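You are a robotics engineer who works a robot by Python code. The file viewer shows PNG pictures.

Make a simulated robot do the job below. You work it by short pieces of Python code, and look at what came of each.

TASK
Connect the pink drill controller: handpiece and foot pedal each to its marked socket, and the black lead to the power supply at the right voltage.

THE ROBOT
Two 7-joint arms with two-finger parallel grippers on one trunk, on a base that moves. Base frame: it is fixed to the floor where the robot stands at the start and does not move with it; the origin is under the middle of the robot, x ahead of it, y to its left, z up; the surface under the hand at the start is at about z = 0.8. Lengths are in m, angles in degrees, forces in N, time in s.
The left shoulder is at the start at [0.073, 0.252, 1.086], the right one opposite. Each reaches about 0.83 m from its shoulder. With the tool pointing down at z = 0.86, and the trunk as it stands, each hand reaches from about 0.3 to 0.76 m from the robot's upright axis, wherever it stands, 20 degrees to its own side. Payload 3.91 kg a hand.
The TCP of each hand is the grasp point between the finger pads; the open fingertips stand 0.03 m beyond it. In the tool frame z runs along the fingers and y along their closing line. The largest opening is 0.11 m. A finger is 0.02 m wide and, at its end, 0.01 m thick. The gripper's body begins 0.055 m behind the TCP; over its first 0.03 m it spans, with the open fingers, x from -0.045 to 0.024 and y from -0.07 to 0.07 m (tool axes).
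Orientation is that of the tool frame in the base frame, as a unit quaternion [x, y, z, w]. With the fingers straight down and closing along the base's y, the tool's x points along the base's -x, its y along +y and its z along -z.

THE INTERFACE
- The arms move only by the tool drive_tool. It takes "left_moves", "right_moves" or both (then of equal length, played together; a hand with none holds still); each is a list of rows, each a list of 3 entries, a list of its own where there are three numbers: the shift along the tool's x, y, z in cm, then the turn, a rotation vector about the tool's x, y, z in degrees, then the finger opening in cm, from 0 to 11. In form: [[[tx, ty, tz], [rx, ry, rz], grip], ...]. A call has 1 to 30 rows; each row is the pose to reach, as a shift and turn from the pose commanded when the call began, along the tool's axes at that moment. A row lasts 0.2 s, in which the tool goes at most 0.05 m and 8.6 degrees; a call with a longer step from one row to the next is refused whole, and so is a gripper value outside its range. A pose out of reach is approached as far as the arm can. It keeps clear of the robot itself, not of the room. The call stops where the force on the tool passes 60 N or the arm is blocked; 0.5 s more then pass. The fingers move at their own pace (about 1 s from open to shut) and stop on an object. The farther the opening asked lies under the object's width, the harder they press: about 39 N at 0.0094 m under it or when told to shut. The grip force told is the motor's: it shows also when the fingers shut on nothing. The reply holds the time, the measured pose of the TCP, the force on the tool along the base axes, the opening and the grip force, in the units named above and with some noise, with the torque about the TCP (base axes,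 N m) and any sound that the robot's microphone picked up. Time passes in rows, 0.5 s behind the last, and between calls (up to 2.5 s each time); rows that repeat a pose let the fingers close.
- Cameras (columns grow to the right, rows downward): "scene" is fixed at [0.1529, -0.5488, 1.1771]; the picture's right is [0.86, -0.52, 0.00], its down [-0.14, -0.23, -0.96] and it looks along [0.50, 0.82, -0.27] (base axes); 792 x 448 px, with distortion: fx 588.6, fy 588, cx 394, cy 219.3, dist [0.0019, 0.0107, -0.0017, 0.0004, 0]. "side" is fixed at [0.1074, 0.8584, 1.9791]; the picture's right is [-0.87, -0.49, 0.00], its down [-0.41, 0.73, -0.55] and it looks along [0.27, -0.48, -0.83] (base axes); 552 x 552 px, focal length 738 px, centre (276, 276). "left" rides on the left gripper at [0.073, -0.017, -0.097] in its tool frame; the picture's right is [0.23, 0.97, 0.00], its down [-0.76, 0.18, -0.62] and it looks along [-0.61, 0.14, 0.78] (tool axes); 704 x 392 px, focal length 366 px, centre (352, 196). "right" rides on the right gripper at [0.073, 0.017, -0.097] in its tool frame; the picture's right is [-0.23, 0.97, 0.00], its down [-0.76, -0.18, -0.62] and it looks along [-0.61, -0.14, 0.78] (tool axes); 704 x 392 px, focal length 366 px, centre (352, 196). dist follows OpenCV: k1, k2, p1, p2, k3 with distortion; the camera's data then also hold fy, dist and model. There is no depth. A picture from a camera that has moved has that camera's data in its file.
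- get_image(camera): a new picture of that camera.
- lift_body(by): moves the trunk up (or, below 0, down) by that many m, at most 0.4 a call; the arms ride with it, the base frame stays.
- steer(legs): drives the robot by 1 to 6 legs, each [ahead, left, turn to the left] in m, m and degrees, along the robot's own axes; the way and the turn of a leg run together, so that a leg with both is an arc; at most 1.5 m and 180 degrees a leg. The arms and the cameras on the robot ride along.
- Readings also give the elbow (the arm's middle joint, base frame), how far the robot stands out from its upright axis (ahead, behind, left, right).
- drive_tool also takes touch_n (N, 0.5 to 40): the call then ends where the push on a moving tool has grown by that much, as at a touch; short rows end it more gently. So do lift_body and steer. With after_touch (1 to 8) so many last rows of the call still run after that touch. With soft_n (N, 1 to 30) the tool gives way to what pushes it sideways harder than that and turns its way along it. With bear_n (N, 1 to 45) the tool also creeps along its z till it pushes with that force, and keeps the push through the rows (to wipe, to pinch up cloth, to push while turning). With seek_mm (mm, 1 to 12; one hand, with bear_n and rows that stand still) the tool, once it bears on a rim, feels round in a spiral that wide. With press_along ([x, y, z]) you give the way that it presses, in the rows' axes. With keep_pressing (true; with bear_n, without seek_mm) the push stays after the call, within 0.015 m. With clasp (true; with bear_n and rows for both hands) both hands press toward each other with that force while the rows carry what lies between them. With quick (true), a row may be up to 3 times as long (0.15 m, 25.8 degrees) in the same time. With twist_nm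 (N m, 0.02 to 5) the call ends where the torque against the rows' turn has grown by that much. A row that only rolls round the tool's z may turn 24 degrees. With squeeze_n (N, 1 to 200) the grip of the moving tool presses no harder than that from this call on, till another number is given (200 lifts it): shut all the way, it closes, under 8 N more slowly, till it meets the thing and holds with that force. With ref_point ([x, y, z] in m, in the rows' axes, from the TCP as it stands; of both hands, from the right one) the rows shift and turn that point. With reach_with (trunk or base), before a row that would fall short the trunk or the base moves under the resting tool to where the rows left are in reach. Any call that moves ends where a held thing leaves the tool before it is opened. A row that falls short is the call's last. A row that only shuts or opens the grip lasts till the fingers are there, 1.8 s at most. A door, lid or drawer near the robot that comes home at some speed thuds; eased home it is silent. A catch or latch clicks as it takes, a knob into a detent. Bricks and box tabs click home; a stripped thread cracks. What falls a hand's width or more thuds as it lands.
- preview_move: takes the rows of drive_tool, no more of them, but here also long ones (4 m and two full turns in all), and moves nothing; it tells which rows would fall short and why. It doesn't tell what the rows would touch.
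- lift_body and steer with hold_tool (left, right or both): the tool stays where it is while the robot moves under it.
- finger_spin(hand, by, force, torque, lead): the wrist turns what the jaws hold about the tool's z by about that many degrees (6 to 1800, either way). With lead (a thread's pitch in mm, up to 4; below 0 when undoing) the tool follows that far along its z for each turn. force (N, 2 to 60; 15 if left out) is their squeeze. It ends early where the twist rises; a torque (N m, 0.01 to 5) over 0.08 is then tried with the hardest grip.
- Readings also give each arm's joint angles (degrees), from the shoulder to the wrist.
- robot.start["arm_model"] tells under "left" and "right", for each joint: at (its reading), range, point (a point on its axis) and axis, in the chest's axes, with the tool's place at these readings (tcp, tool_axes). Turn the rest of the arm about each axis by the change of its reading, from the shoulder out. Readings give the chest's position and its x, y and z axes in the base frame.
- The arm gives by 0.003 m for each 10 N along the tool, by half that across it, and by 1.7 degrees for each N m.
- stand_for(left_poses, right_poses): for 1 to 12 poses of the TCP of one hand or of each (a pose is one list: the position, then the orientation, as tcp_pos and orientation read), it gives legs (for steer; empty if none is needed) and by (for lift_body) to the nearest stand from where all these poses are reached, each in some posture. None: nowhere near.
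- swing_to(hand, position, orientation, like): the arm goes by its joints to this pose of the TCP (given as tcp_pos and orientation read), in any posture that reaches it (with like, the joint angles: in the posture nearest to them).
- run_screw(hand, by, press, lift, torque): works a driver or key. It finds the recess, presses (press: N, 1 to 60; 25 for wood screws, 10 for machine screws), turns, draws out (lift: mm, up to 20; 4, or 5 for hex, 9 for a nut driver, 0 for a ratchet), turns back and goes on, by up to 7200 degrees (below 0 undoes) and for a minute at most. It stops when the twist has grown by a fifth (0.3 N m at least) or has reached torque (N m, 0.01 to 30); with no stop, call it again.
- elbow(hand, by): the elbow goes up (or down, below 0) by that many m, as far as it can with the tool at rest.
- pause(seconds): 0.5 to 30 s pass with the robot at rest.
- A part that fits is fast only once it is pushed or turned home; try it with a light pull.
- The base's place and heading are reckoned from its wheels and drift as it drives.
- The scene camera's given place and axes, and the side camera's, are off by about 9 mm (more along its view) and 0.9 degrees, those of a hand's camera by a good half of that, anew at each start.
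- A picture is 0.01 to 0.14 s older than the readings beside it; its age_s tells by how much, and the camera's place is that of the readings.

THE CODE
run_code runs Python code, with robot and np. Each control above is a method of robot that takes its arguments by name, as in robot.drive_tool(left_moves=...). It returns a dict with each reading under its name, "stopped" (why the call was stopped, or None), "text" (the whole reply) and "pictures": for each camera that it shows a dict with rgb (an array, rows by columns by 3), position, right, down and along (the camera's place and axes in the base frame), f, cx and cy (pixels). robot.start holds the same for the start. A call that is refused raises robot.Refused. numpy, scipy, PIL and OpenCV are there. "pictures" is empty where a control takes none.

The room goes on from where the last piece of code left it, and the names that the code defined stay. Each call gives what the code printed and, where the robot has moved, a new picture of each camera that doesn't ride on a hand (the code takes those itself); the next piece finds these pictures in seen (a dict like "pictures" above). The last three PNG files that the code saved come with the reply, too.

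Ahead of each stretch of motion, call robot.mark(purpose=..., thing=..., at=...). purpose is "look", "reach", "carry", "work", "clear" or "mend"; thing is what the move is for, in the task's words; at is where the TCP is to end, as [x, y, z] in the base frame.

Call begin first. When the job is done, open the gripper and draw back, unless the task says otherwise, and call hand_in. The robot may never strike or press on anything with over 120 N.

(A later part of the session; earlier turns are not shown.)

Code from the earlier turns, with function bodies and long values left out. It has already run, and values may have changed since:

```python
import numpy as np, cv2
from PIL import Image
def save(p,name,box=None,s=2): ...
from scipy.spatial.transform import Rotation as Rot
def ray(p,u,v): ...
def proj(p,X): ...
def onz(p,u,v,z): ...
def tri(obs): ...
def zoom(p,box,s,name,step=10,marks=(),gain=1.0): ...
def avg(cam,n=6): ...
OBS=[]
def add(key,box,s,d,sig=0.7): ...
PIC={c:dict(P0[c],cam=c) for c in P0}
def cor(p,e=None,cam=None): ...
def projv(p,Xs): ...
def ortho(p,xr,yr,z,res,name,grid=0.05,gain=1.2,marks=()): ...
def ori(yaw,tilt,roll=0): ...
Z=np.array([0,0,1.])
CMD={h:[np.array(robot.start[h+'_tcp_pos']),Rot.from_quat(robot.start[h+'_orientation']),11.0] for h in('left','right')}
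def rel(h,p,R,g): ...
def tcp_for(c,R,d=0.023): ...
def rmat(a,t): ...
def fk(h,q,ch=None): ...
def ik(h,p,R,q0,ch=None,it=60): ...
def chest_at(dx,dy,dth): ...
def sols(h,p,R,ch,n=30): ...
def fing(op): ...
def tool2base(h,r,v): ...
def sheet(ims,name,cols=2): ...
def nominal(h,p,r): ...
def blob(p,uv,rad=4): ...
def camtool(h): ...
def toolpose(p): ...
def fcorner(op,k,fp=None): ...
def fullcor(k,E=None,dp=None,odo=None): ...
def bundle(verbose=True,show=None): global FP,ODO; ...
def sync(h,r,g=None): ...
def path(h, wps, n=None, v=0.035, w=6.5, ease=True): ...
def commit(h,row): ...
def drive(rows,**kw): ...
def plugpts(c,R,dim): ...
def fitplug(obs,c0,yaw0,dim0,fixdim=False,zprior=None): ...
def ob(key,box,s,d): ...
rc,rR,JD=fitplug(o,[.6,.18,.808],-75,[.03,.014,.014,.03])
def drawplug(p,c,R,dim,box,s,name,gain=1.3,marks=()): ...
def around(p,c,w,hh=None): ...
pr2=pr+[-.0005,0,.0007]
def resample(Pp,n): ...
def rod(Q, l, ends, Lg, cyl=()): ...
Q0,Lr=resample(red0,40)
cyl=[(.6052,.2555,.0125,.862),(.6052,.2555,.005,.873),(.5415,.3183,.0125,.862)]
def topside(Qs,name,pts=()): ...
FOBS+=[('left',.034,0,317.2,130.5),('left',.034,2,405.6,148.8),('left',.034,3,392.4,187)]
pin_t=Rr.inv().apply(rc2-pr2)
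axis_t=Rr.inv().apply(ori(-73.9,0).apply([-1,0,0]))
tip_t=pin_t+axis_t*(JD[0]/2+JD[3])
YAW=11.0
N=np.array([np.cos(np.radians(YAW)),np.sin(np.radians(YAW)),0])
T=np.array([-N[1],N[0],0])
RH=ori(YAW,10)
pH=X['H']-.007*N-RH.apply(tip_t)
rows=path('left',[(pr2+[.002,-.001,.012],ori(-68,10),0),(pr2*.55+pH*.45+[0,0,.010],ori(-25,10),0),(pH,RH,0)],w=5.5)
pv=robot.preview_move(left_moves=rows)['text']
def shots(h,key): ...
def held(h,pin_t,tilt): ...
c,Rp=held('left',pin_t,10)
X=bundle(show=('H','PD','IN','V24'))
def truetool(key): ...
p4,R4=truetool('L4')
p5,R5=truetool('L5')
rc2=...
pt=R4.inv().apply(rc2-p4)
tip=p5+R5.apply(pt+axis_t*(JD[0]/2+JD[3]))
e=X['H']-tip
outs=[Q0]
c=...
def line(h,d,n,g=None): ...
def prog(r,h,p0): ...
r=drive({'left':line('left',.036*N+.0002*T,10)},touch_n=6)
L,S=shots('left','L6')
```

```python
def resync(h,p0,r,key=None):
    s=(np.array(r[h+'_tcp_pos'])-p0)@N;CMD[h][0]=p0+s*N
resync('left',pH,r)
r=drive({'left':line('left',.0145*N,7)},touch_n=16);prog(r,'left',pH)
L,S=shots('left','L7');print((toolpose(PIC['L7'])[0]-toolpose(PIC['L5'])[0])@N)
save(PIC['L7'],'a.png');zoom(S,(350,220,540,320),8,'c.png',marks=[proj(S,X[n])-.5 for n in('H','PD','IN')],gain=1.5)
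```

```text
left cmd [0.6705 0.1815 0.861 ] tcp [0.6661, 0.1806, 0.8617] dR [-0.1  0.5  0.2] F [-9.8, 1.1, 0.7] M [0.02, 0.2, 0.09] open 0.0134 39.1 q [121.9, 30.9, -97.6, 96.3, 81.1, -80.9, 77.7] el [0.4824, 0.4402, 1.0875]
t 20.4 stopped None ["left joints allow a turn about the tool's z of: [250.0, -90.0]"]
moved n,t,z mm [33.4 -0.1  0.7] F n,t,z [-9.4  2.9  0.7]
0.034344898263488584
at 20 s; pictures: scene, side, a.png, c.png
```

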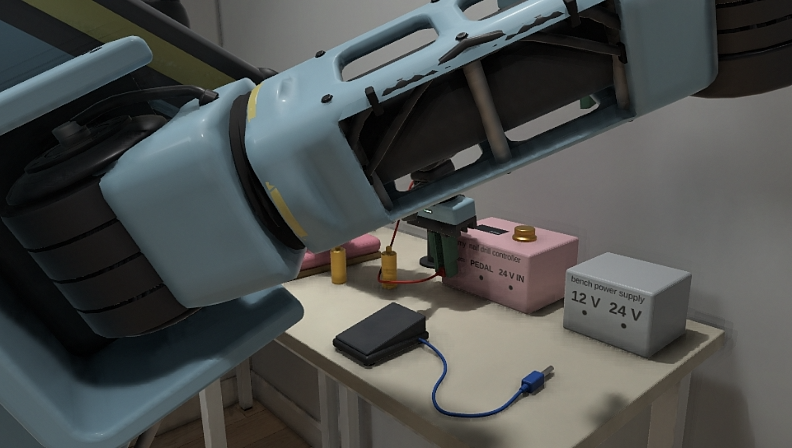

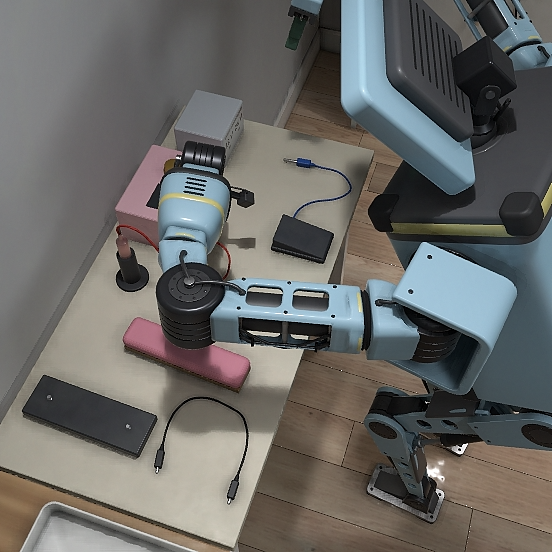

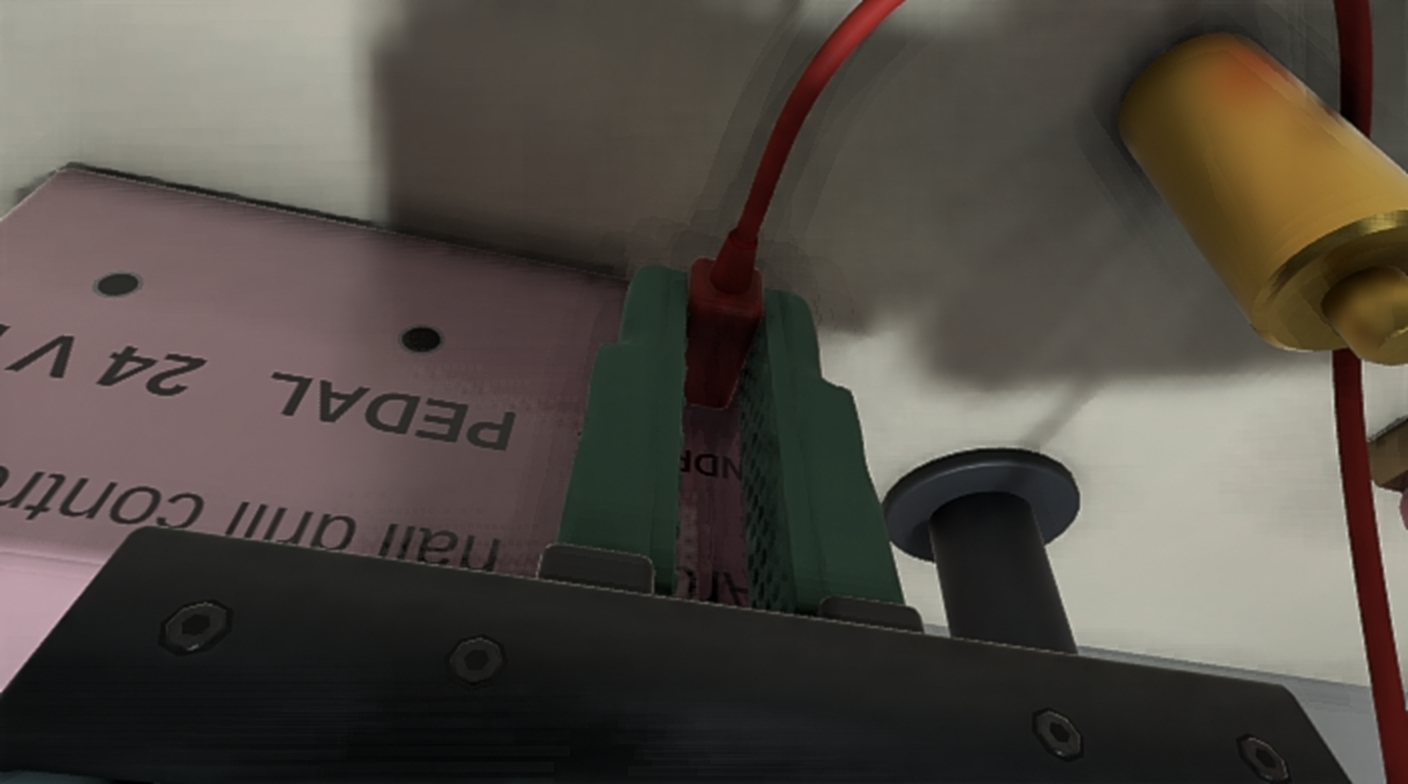

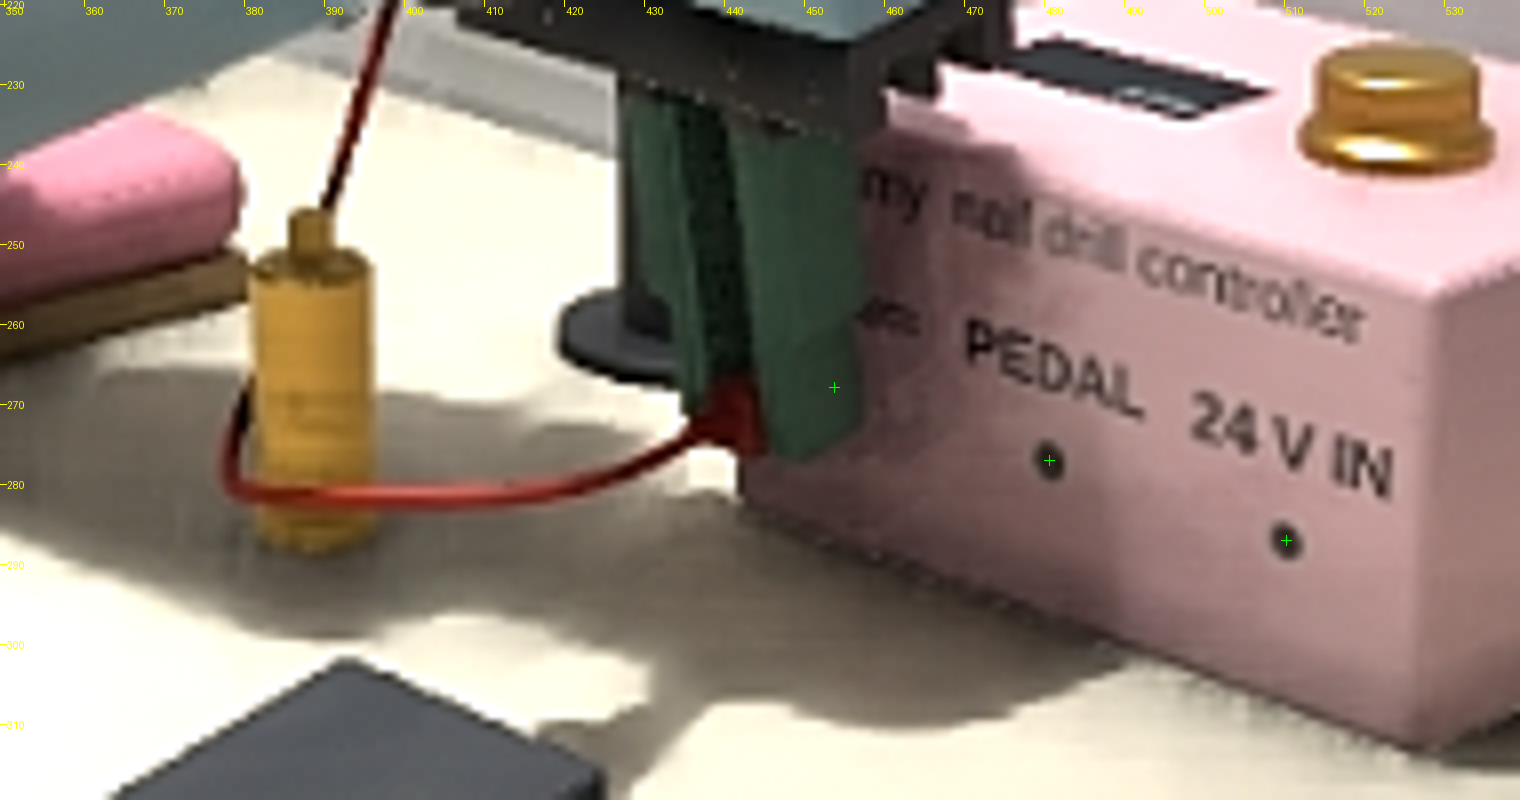

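```python
r=drive({'left':line('left',.0035*N,4)+line('left',.0035*N,1)*2},touch_n=12);prog(r,'left',pH)
L,S=shots('left','L8');print((toolpose(PIC['L8'])[0]-toolpose(PIC['L5'])[0])@N)
for key in('L5','L6','L7','L8'):
    print(key,[np.round(blob(PIC[key],proj(fullcor(key),X[n]),14),2) for n in('PD','IN')])
ims=[]
for key in('L7','L8'):
    zoom(PIC[key],(310,110,410,250),7,'a.png',gain=2.2);ims.append(Image.open('a.png').copy())
sheet(ims,'a.png')
```

```text
left cmd [0.6739 0.1822 0.861 ] tcp [0.6691, 0.1804, 0.8613] dR [-0.1  0.5  0.1] F [-12.7, -1.8, 3.5] M [0.02, 0.13, 0.08] open 0.0134 39.1 q [121.8, 30.9, -97.6, 95.9, 81.0, -80.8, 77.2] el [0.483, 0.4386, 1.0853]
t 21.8 stopped None ["left joints allow a turn about the tool's z of: [250.0, -100.0]", 'heard: snap']
moved n,t,z mm [36.3 -0.8  0.3] F n,t,z [-12.8   0.7   3.5]
0.03590221576975002
L5 [array([216.01, 219.09]), array([ 87.15, 197.71])]
L6 [array([212.27, 185.44]), array([ 67.81, 159.78])]
L7 [array([211.09, 169.69]), array([ 59.05, 142.35])]
L8 [array([210.81, 166.87]), array([ 57.63, 139.25])]
at 22 s; pictures: scene, side, a.png
```

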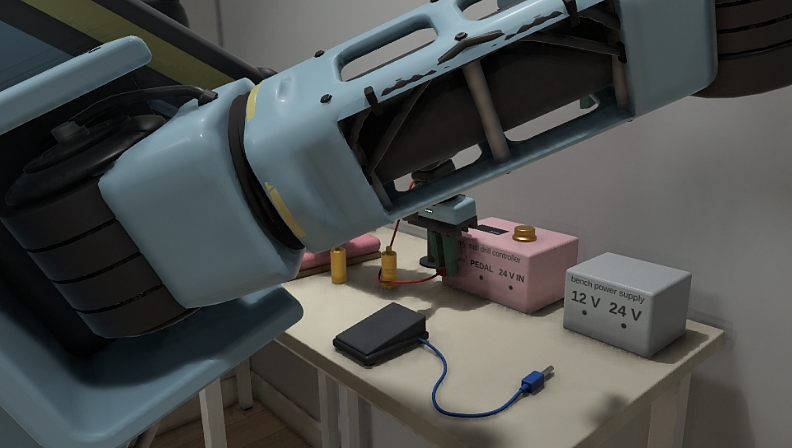

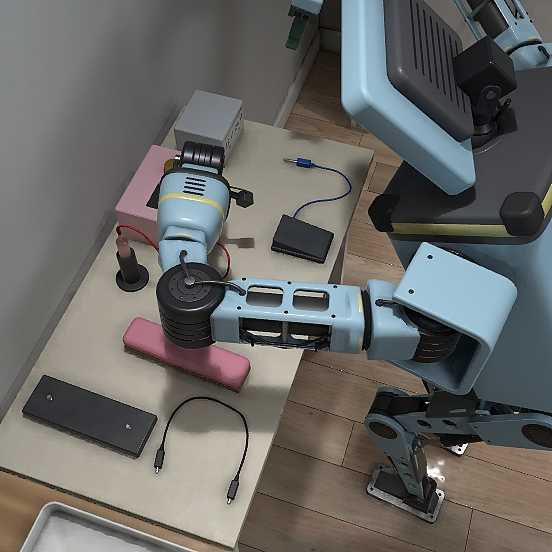

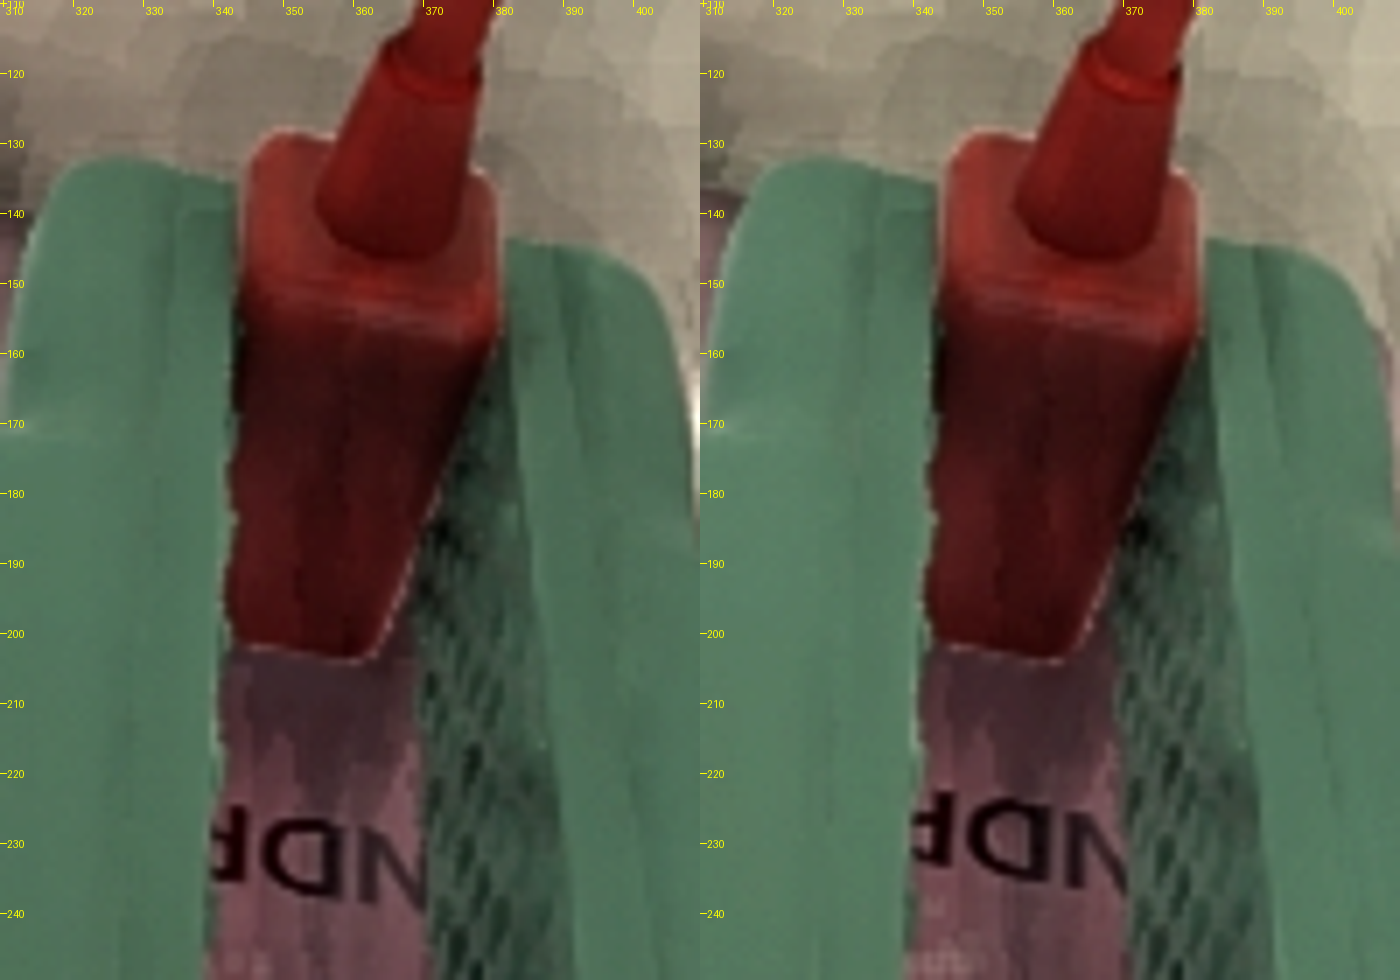

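```python
r=drive({'left':line('left',-.0072*N,3)+line('left',-.0072*N,1)*2});prog(r,'left',pH)
L,S=shots('left','L9');print([np.round(blob(PIC['L9'],proj(fullcor('L9'),X[n]),14),2) for n in('PD','IN')])
```

```text
left cmd [0.6669 0.1808 0.861 ] tcp [0.6688, 0.1803, 0.8608] dR [ 0.1 -0.1  0.3] F [3.2, 0.9, 0.2] M [0.05, -0.11, 0.04] open 0.0134 38.8 q [121.9, 31.2, -97.6, 97.0, 80.0, -80.7, 78.3] el [0.4795, 0.4408, 1.0875]
t 23.0 stopped None ["left joints allow a turn about the tool's z of: [250.0, -90.0]"]
moved n,t,z mm [36.  -0.9 -0.2] F n,t,z [3.3 0.3 0.2]
[array([210.9 , 166.88]), array([ 57.39, 138.75])]
at 23 s; pictures: scene, side
```

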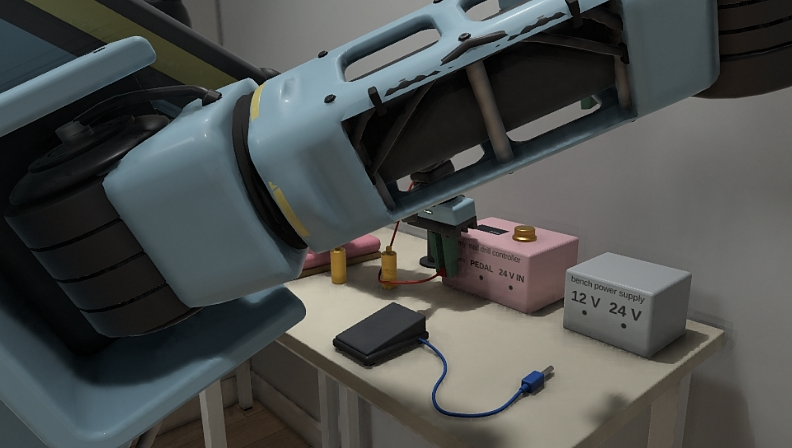

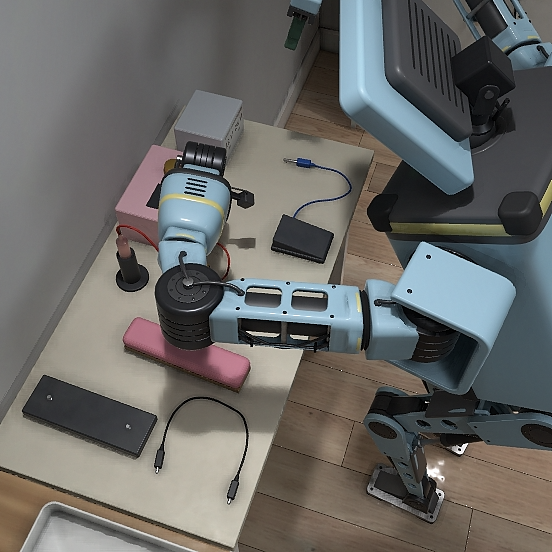

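```python
ob_b=ob('right',(230,80),5,dict(tip=(218,434)))+ob('side',(100,80),5,dict(tip=(917,398)))+ob('R1',(40,40),8,dict(tip=(1402,538),rrt=(1105,262),frt=(1240,420),flt=(1296,378),rlt=(1160,222)))
ob_b+=ob('scene',(320,280),6,dict(tip=(1397,521),rlt=(1211,597),rrt=(1267,618),frt=(1345,563),flt=(1290,543),rrb=(1267,680)))
bc,bR,_=fitplug(ob_b,[.59,-.11,.809],17,JD,True,zprior=.809)
oA=ob('left',(300,50),6,dict(tip=(1073,272),rlt=(864,253),flt=(1029,253),frt=(1024,318),rrt=(864,318),rlb=(864,236),flb=(1020,236)))+ob('side',(100,370),6,dict(tip=(772,804),rlt=(835,668),rrt=(795,657),frt=(763,755),flt=(803,768)))
ac,aR,BD=fitplug(oA,[.354,.566,.808],101,[.029,.012,.011,.01])
sheet([drawplug(fullcor(k),c,R,D,around(fullcor(k),c+R.apply([.006,0,0]),w),s,'a.png').copy() for k,w,s,c,R,D in(('scene',30,8,bc,bR,JD),('R1',30,8,bc,bR,JD),('left',30,8,ac,aR,BD),('side',20,12,ac,aR,BD))],'a.png')
byaw=bR.as_euler('ZYX',degrees=True)[0];ayaw=aR.as_euler('ZYX',degrees=True)[0]
RA=ori(ayaw,10);pA=tcp_for(ac+aR.apply([-.002,0,0]),RA,.0235);hA=pA-RA.apply([0,0,.10])
p0=CMD['left'][0]
lw=[(p0+[-.012,-.002,.09],RH,3.2),([.58,.24,1.02],ori(25,10),3.2),([.44,.44,1.02],ori(70,10),3.2),(hA,RA,3.2)]
rowsL=path('left',lw);print(len(rowsL),robot.preview_move(left_moves=rowsL)['text'])
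for th in(10,15,20):
    RB=ori(byaw,th);pB=tcp_for(bc,RB);RP=ori(YAW,th)
    rr=path('right',[(pB,RB,3.4)])+[rel('right',tcp_for(X['PD']-.05*N,RP),RP,0),rel('right',tcp_for(X['PD']-.012*N,RP),RP,0)]
    print(th,robot.preview_move(left_moves=[rowsL[min(len(rowsL)-1,2*i)] for i in range(len(rr))],right_moves=rr)['text'])
```

```text
c [ 0.5888 -0.1101  0.809 ] ypr [15.5  0.  -1.1] dim [0.0286 0.0132 0.0119 0.0306] cost 3.5
c [0.3536 0.5675 0.8065] ypr [104.4  -2.4  -1.3] dim [0.0288 0.0119 0.0094 0.0098] cost 3.5
24 every row is in reach
10 every row is in reach
15 every row is in reach
20 every row is in reach
at 23 s; pictures: scene, side, a.png
```

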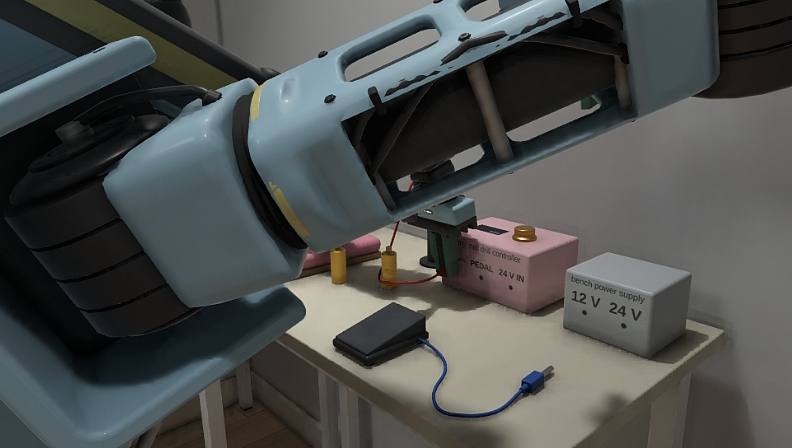

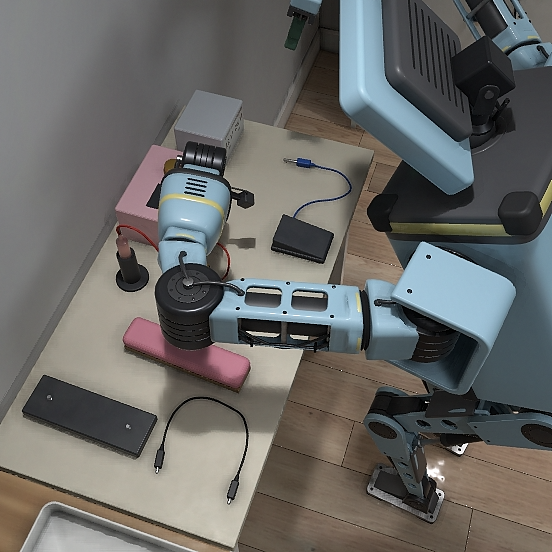

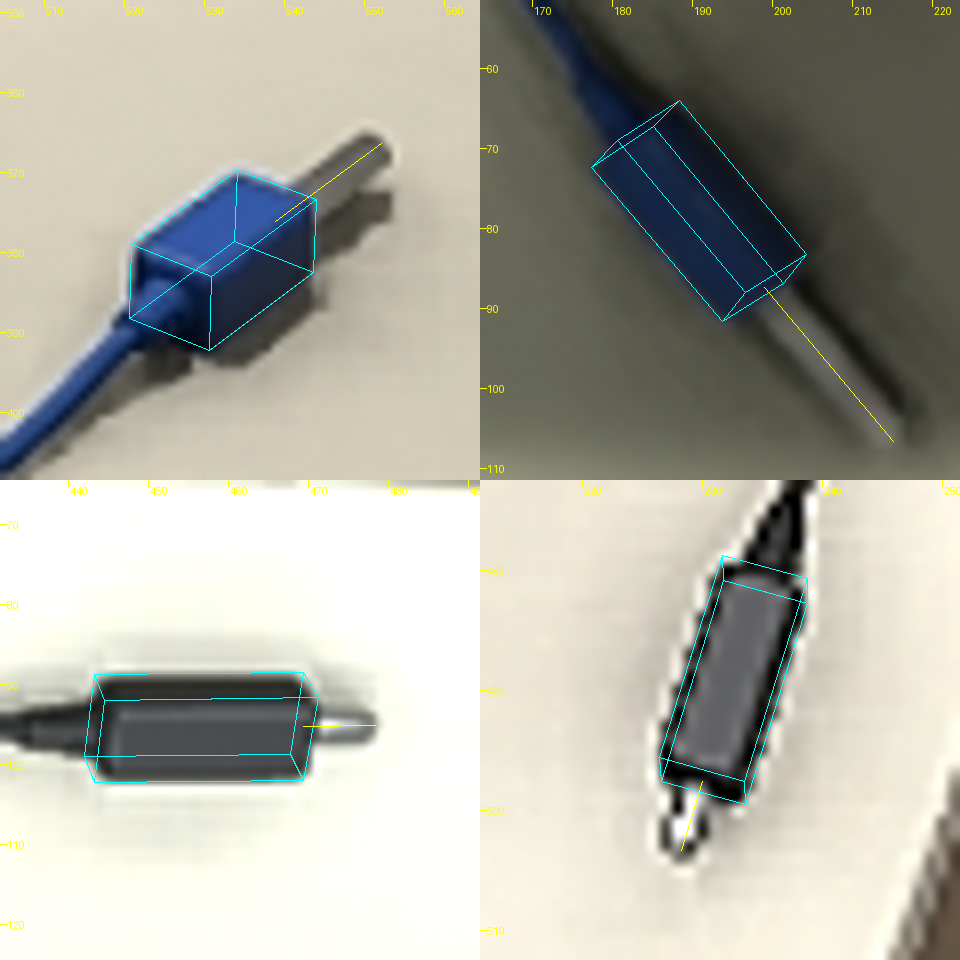

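```python
robot.mark(purpose='clear',thing='handpiece plug',at=(p0+[-.012,-.002,.09]).tolist())
r=drive({'left':[[[0,0,0],[0,0,0],3.2]]})
RB=ori(byaw,15);pB=tcp_for(bc+bR.apply([-.002,0,0]),RB,.0245);hB=pB-RB.apply([0,0,.03]);print(pB)
rowsL=path('left',lw,n=26)
rowsR=path('right',[(pB-RB.apply([0,0,.12]),RB,3.4),(hB,RB,3.4)],n=18);rowsR=[[[0,0,0],[0,0,0],4.]]*8+rowsR
robot.mark(purpose='reach',thing='foot pedal plug and black lead',at=hB.tolist())
r=drive({'left':rowsL,'right':rowsR})
Rr3,S=shots('right','R3');PIC['L10']=dict(avg('left'),cam='left');print(toolpose(PIC['R3'])[0],toolpose(PIC['L10'])[0])
save(PIC['R3'],'a.png');save(PIC['L10'],'b.png')
drawplug(Rr3,bc,bR,JD,(280,60,440,240),5,'c.png',gain=1.5)
```

```text
left cmd [0.6669 0.1808 0.861 ] tcp [0.6687, 0.1815, 0.8609] dR [ 0.1 -0.1  0.3] F [-0.1, 0.0, -0.4] M [-0.02, 0.0, -0.03] open 0.0323 0.1 q [121.8, 31.1, -97.6, 96.9, 80.0, -80.7, 78.3] el [0.4836, 0.4398, 1.0865]
t 24.0 stopped None ["left joints allow a turn about the tool's z of: [250.0, -90.0]"]
[ 0.5808 -0.1123  0.8327]
left cmd [0.3594 0.5448 0.928 ] tcp [0.3591, 0.5466, 0.9291] dR [-0.  -0.1  0.1] F [-0.2, -0.1, -0.3] M [-0.01, 0.0, 0.01] open 0.0323 0.0 q [122.6, 113.7, -85.1, 137.2, 86.4, -101.0, 126.9] el [0.0751, 0.6078, 1.0855]
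right cmd [ 0.5733 -0.1144  0.8617] tcp [0.573, -0.1139, 0.8623] dR [ 0.3  0.3 -0.3] F [-0.2, -0.7, -0.2] M [0.04, -0.02, -0.05] open 0.0344 0.1 q [119.1, 44.4, -96.0, 123.5, -108.4, 78.1, -113.7] el [0.4423, -0.4215, 1.0756]
t 29.6 stopped None ["left joints allow a turn about the tool's z of: [300.0, -40.0]", "right joints allow a turn about the tool's z of: [300.0, -60.0]"]
[ 0.5737 -0.1139  0.8612] [0.3602 0.5454 0.9282]
at 30 s; pictures: scene, side, a.png, b.png, c.png
```

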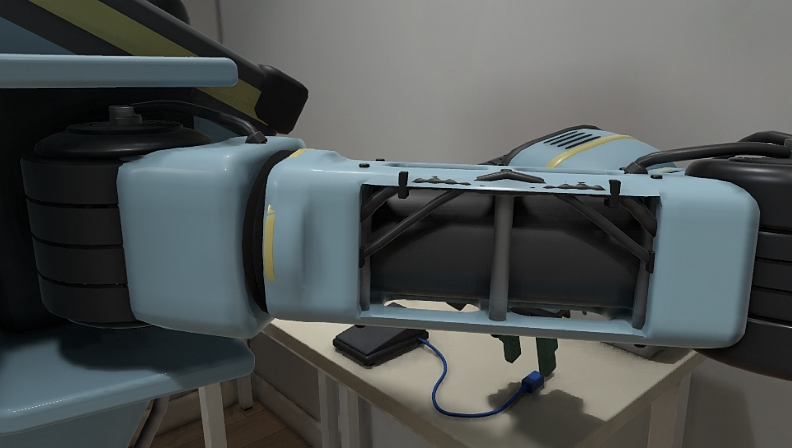

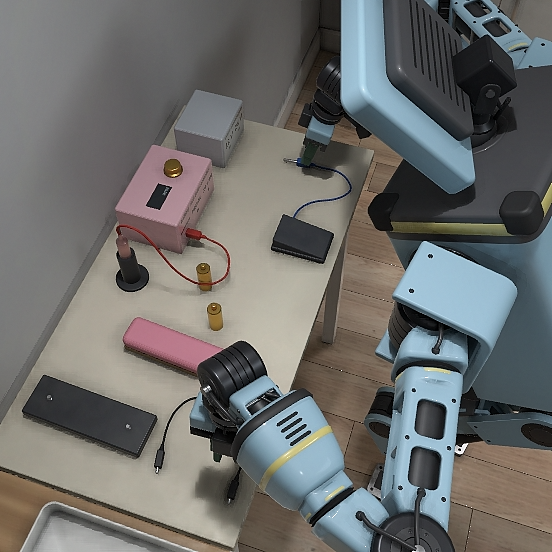

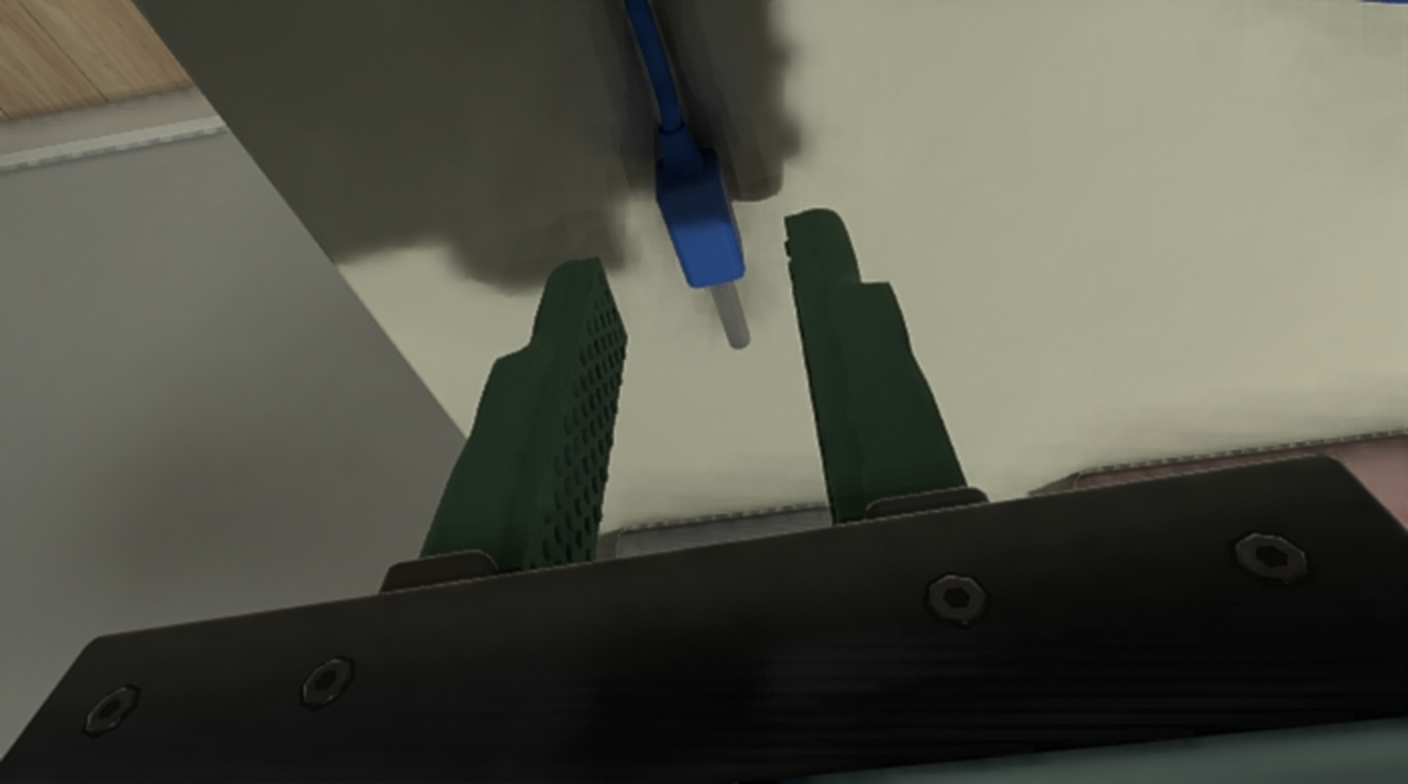

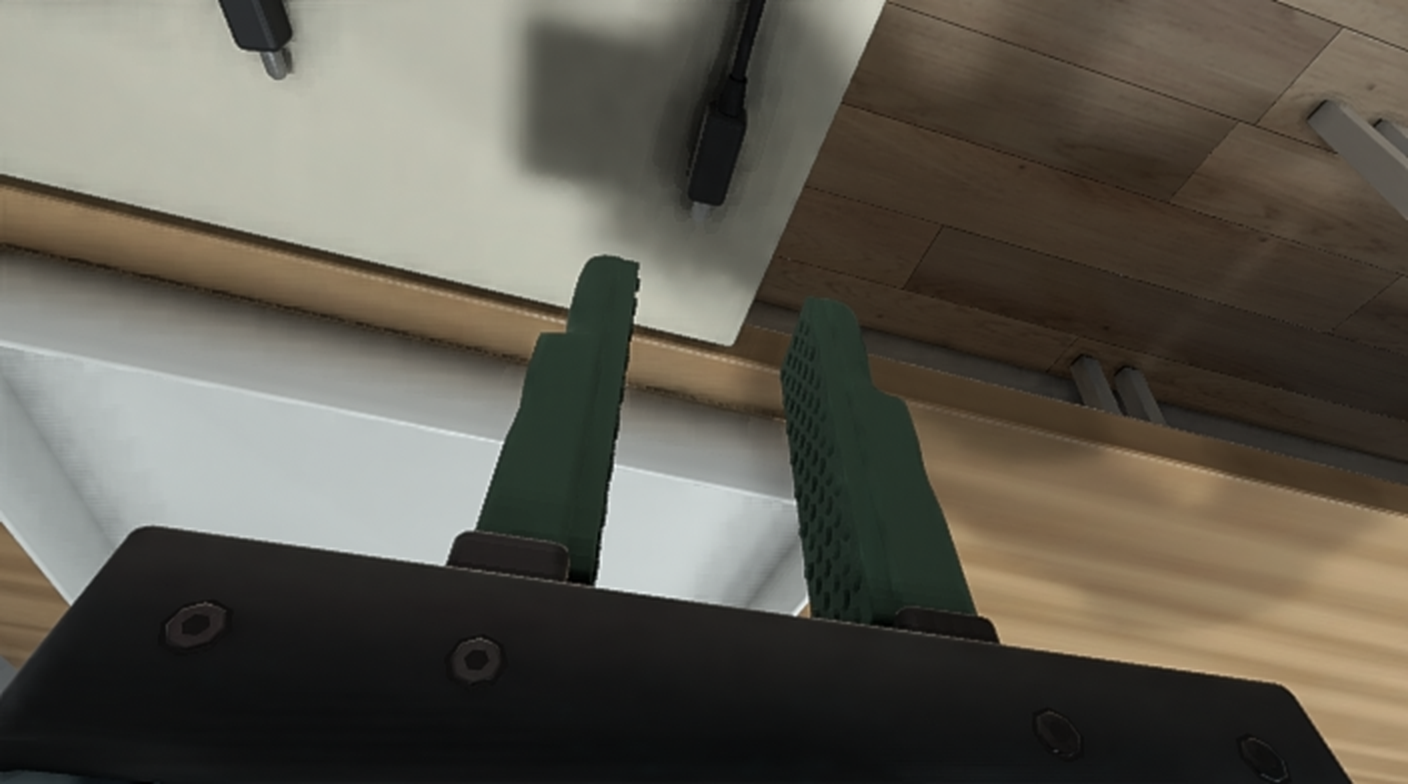

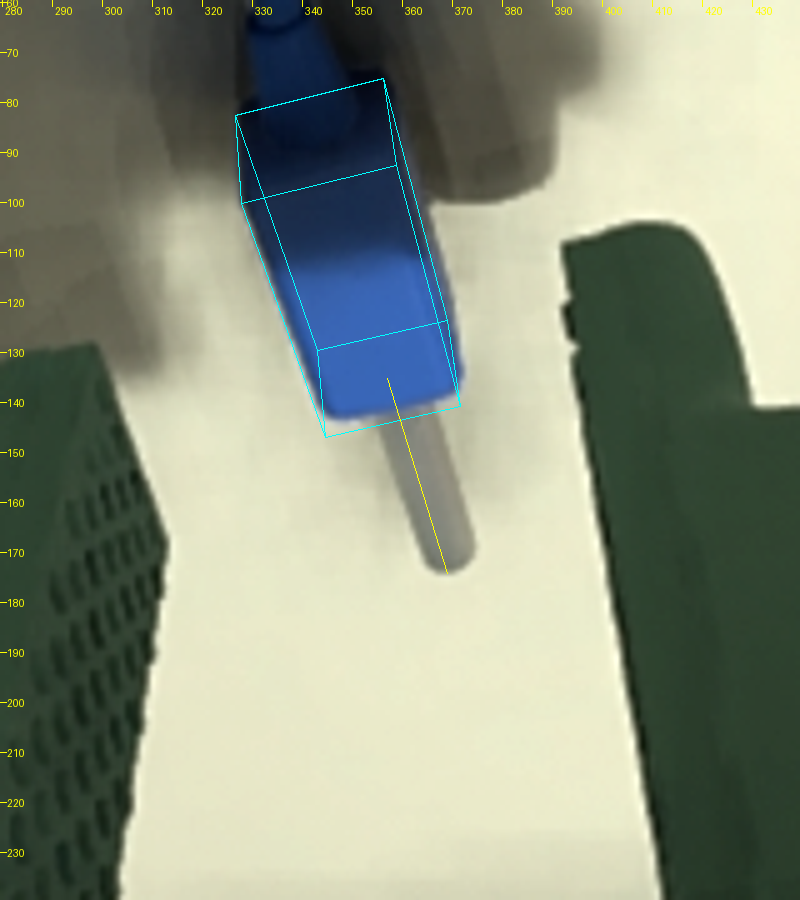

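```python
add('R3',(280,60),5,dict(btip=(447,562)),.8);add('L10',(0,0),2,dict(Atip=(699,216),Btip=(279,75),tL=(734,345)),1.)
FOBS+=[('right',.0344,0,299.2,128.0),('right',.0344,1,314,168.4),('right',.0344,2,392.0,108.2)]
X=bundle(show=('H','PD','IN','V24','btip','Atip','Btip','tL'))
oo=ob('R3',(280,60),5,dict(tip=(447,564),frt=(327,423),flt=(468,390),rrt=(240,192),rrb=(238,106),rlb=(386,68)))
bc1,bR1,_=fitplug(oo,bc,15.5,JD,True)
ob_b=ob('right',(230,80),5,dict(tip=(218,434)))+ob('side',(100,80),5,dict(tip=(917,398)))+ob('R1',(40,40),8,dict(tip=(1402,538),rrt=(1105,262),frt=(1240,420),flt=(1296,378),rlt=(1160,222)))
ob_b+=ob('scene',(320,280),6,dict(tip=(1397,521),rlt=(1211,597),rrt=(1267,618),frt=(1345,563),flt=(1290,543),rrb=(1267,680)))
bc,bR,_=fitplug(oo+ob_b,bc,15.5,JD,True)
print(truetool('R3')[0],CMD['right'][0],truetool('R3')[1].as_euler('ZYX',degrees=True),CMD['right'][1].as_euler('ZYX',degrees=True))
SD=cor(dict(avg('side'),cam='side'));zoom(SD,(100,200,260,340),8,'a.png')
```

```text
scene [ -1.0774   5.1075 -10.8711] [ 0.3256 -0.9957  0.6341]
side [-0.6838 -1.8107 -7.2917] [ 0.2083 -0.2063 -0.211 ]
left [-0.7757 -3.8802 -3.7927] [ 0.3796 -0.456   0.1038]
right [1.2307 1.6782 1.1413] [-0.3117 -0.3009 -0.0407]
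odo [-0.0001  0.0008  0.0002] finger [0.0279 0.0096 0.0007] [0.0016 0.0001 0.0001] cost 41.80217324473257
L1 [-0.1 -0.2 -0.3] [-0.01  0.05 -0.02]
L10 [-0.   0.3 -0. ] [ 0.02  0.01 -0.01]
L2 [-0.   0.   0.1] [ 0.01  0.01 -0.01]
L3 [-0.3  0.3  0.3] [-0.  0. -0.]
L4 [-0.1  0.1 -0.4] [0.02 0.02 0.  ]
L5 [ 0.3 -0.1  0.6] [-0.01 -0.04 -0.01]
R1 [ 0.3 -0.5 -0.1] [-0.05 -0.03 -0.04]
R2 [-0.1  0.1 -0.3] [-0.03  0.02  0.04]
R3 [ 0.1 -0.   0.1] [-0.   -0.01 -0.  ]
left [ 0.1 -0.1 -0.1] [ 0.01 -0.02 -0.  ]
right [-0.1  0.1  0.3] [ 0.02 -0.01  0.  ]
Atip [0.3476 0.5902 0.8054] [0.7 1.  2.1] maxres 0.6
Btip [0.4764 0.6053 0.8056] [0.9 1.  2.2] maxres 0.6
H [0.69   0.1851 0.8369] [0.5 0.4 1.4] maxres 0.4
IN [0.7122 0.0712 0.837 ] [0.6 0.4 1.4] maxres 0.1
PD [0.7011 0.1282 0.8369] [0.5 0.4 1.4] maxres 0.2
V24 [ 0.7467 -0.1058  0.8369] [0.8 0.6 1.5] maxres 0.4
btip [ 0.6319 -0.0981  0.8076] [0.8 0.6 1.5] maxres 1.2
tL [0.3066 0.6421 0.7988] [0.8 1.1 2. ] maxres 0.9
c [ 0.5894 -0.1098  0.8068] ypr [15.6 -0.2 -1.1] dim [0.0286 0.0132 0.0119 0.0306] cost 3.3
c [ 0.5886 -0.11    0.808 ] ypr [15.5  0.1 -0.8] dim [0.0286 0.0132 0.0119 0.0306] cost 10.0
[ 0.5739 -0.1139  0.8614] [ 0.5733 -0.1144  0.8617] [-164.9528   14.8068  179.6016] [-164.5132   15.     -180.    ]
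at 30 s; pictures: a.png
```

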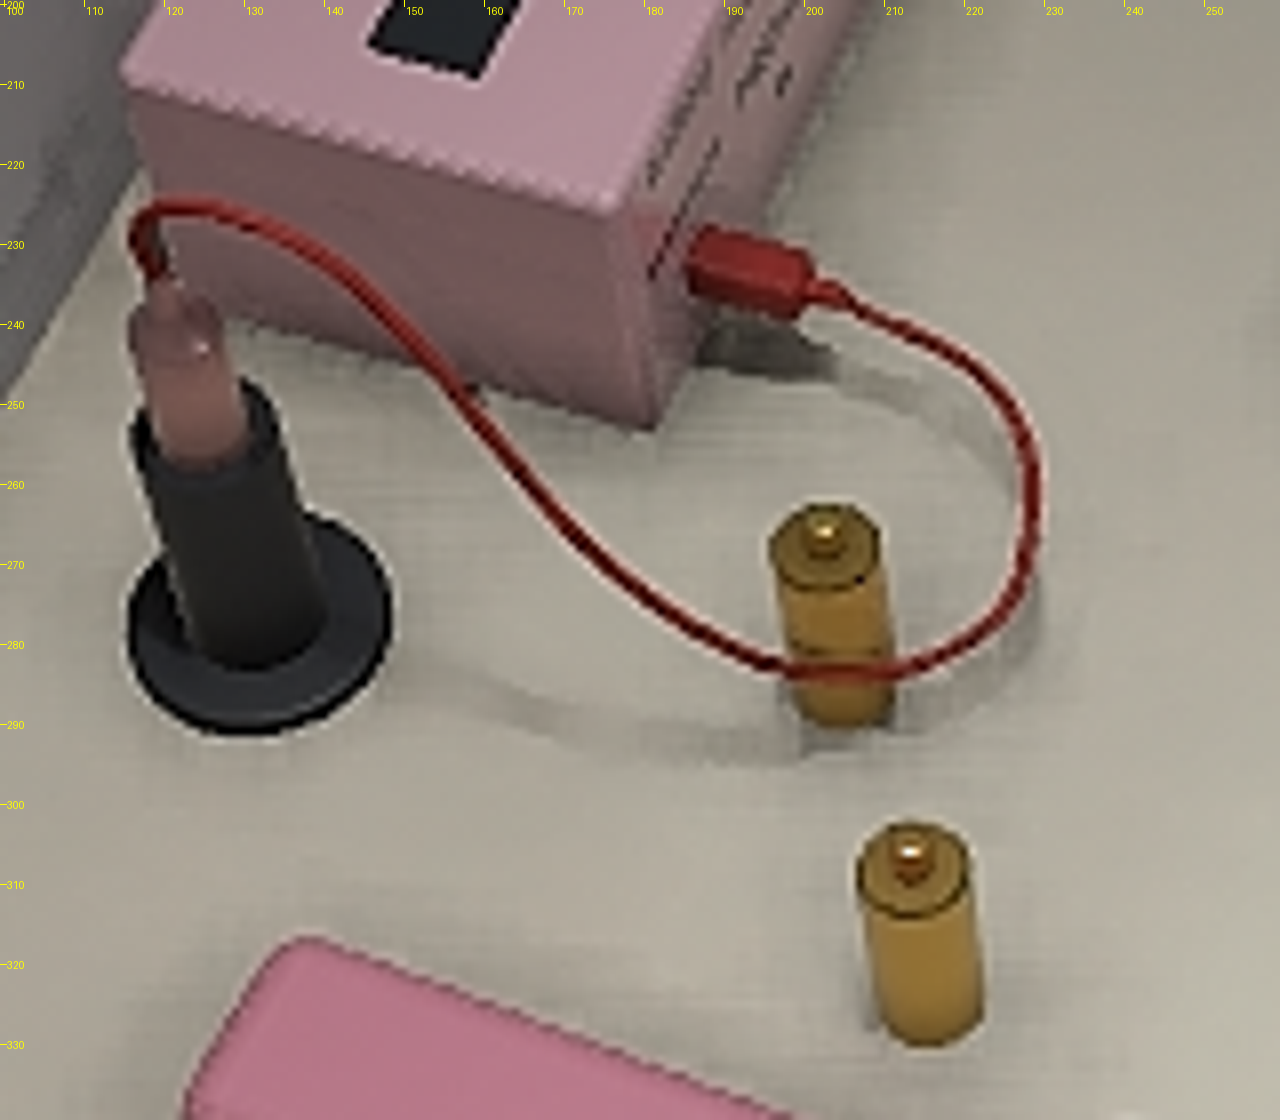

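```python
pB=tcp_for(bc+bR.apply([-.002,0,0]),RB,.0248)+[-.0003,-.0002,0];print(pB)
robot.mark(purpose='reach',thing='foot pedal plug',at=pB.tolist())
r=drive({'right':path('right',[(pB,RB,3.4)],n=5)},touch_n=5)
if r['stopped'] is None: r=drive({'right':[[[0,0,0],[0,0,0],0.]]})
Rr4,S=shots('right','R4');print(toolpose(PIC['R4'])[0])
drawplug(Rr4,bc,bR,JD,(280,80,440,270),5,'a.png',gain=1.8)
drawplug(S,bc,bR,JD,(490,330,580,410),10,'c.png',gain=1.8)
```

```text
[ 0.5802 -0.1124  0.832 ]
right cmd [ 0.5802 -0.1124  0.832 ] tcp [0.581, -0.1119, 0.8318] dR [ 0.3  0.3 -0.3] F [0.6, 0.0, 0.0] M [0.0, -0.02, -0.01] open 0.0344 0.0 q [115.8, 43.3, -97.7, 120.8, -112.2, 75.7, -114.2] el [0.4416, -0.4172, 1.0604]
t 31.3 stopped None ["right joints allow a turn about the tool's z of: [310.0, -60.0]"]
right cmd [ 0.5802 -0.1124  0.832 ] tcp [0.5805, -0.1115, 0.8319] dR [ 0.3  0.3 -0.3] F [-0.6, -0.9, -1.1] M [0.0, -0.01, 0.0] open 0.0132 39.0 q [115.8, 43.3, -97.7, 120.9, -112.2, 75.7, -114.1] el [0.4415, -0.4159, 1.059]
t 32.1 stopped None ["right joints allow a turn about the tool's z of: [310.0, -60.0]"]
[ 0.5801 -0.1113  0.832 ]
at 32 s; pictures: scene, side, a.png, c.png
```

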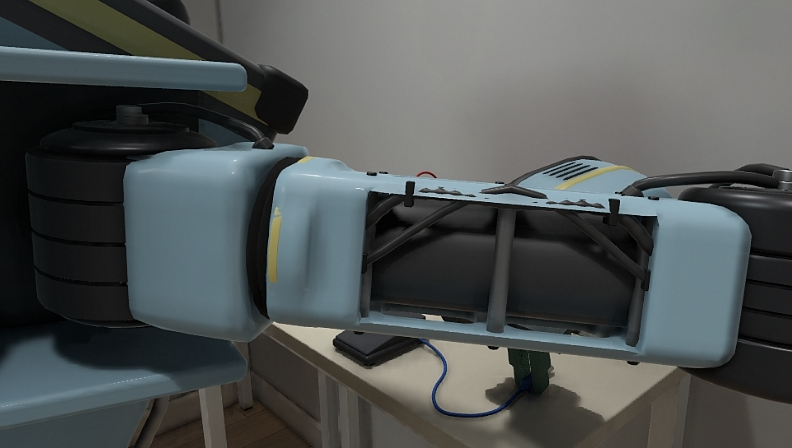

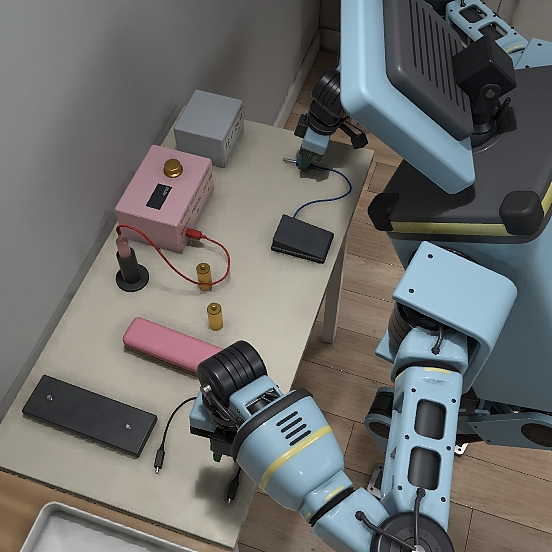

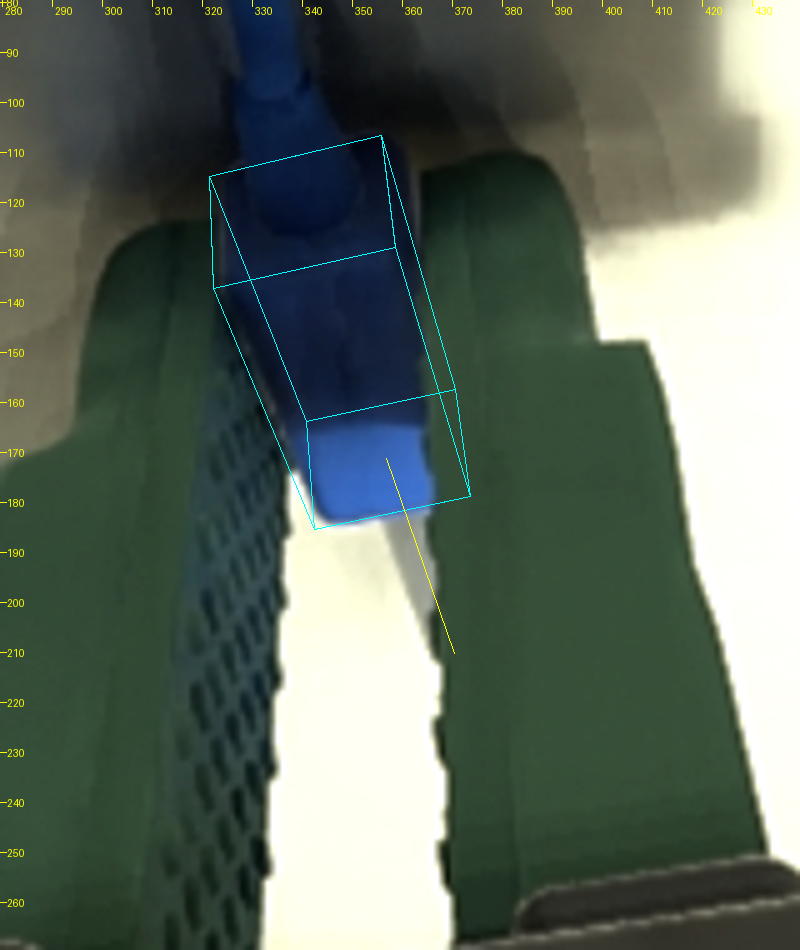

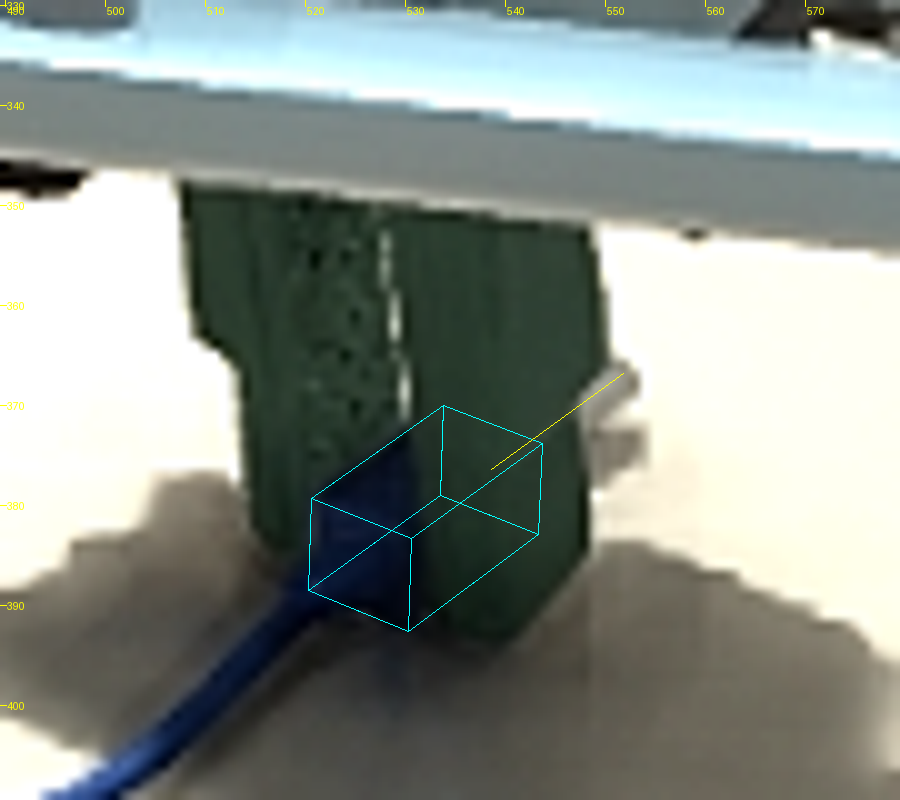

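```python
p4,R4=truetool('R4');p4=(p4+pB+[.0005,.0005,-.0002])/2
pinB=R4.inv().apply(bc-p4);print(pinB);pinB[1]=0
axB=R4.inv().apply(bR.apply([1,0,0]));axB[1]=0;axB/=np.linalg.norm(axB);print(axB);tipB=pinB+axB*(JD[0]/2+JD[3])
RP=ori(YAW+.3,15);pP=X['PD']-.008*N-R4.apply([0,0,0])-ori(YAW,14.85).apply(tipB)-[.0004,.0005,0]
robot.mark(purpose='carry',thing='foot pedal plug',at=pP.tolist())
rows=path('right',[(pB+[.008,.008,.025],RB,0),(pP-.025*N-.12*T+[0,0,.008],ori(13,15),0),(pP-.014*N-.02*T+[0,0,.002],RP,0),(pP,RP,0)],v=.022)
pv=robot.preview_move(right_moves=rows)['text'];print(len(rows),pv)
if 'every row' in pv: r=drive({'right':rows})
Rr5,S=shots('right','R5');print(toolpose(PIC['R5'])[0])
save(PIC['R5'],'a.png');p5,R5=truetool('R5')
drawplug(Rr5,p5+R5.apply(pinB),R5*ori(0,14.85).inv(),JD,(280,80,440,270),5,'b.png',gain=1.8,marks=[X['PD']])
```

```text
[-0.002  -0.0007  0.0252]
[-0.9662  0.      0.2579]
16 every row is in reach
right cmd [0.6406 0.116  0.8609] tcp [0.6395, 0.1166, 0.8602] dR [0.1 0.5 0.3] F [0.2, 0.0, 0.1] M [0.01, 0.0, 0.04] open 0.0132 38.7 q [117.2, 1.7, -93.0, 82.4, -106.9, 81.4, -109.2] el [0.5139, -0.1894, 1.0653]
t 35.7 stopped None ["right joints allow a turn about the tool's z of: [310.0, -60.0]"]
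[0.6419 0.1162 0.8607]
at 36 s; pictures: scene, side, a.png, b.png
```

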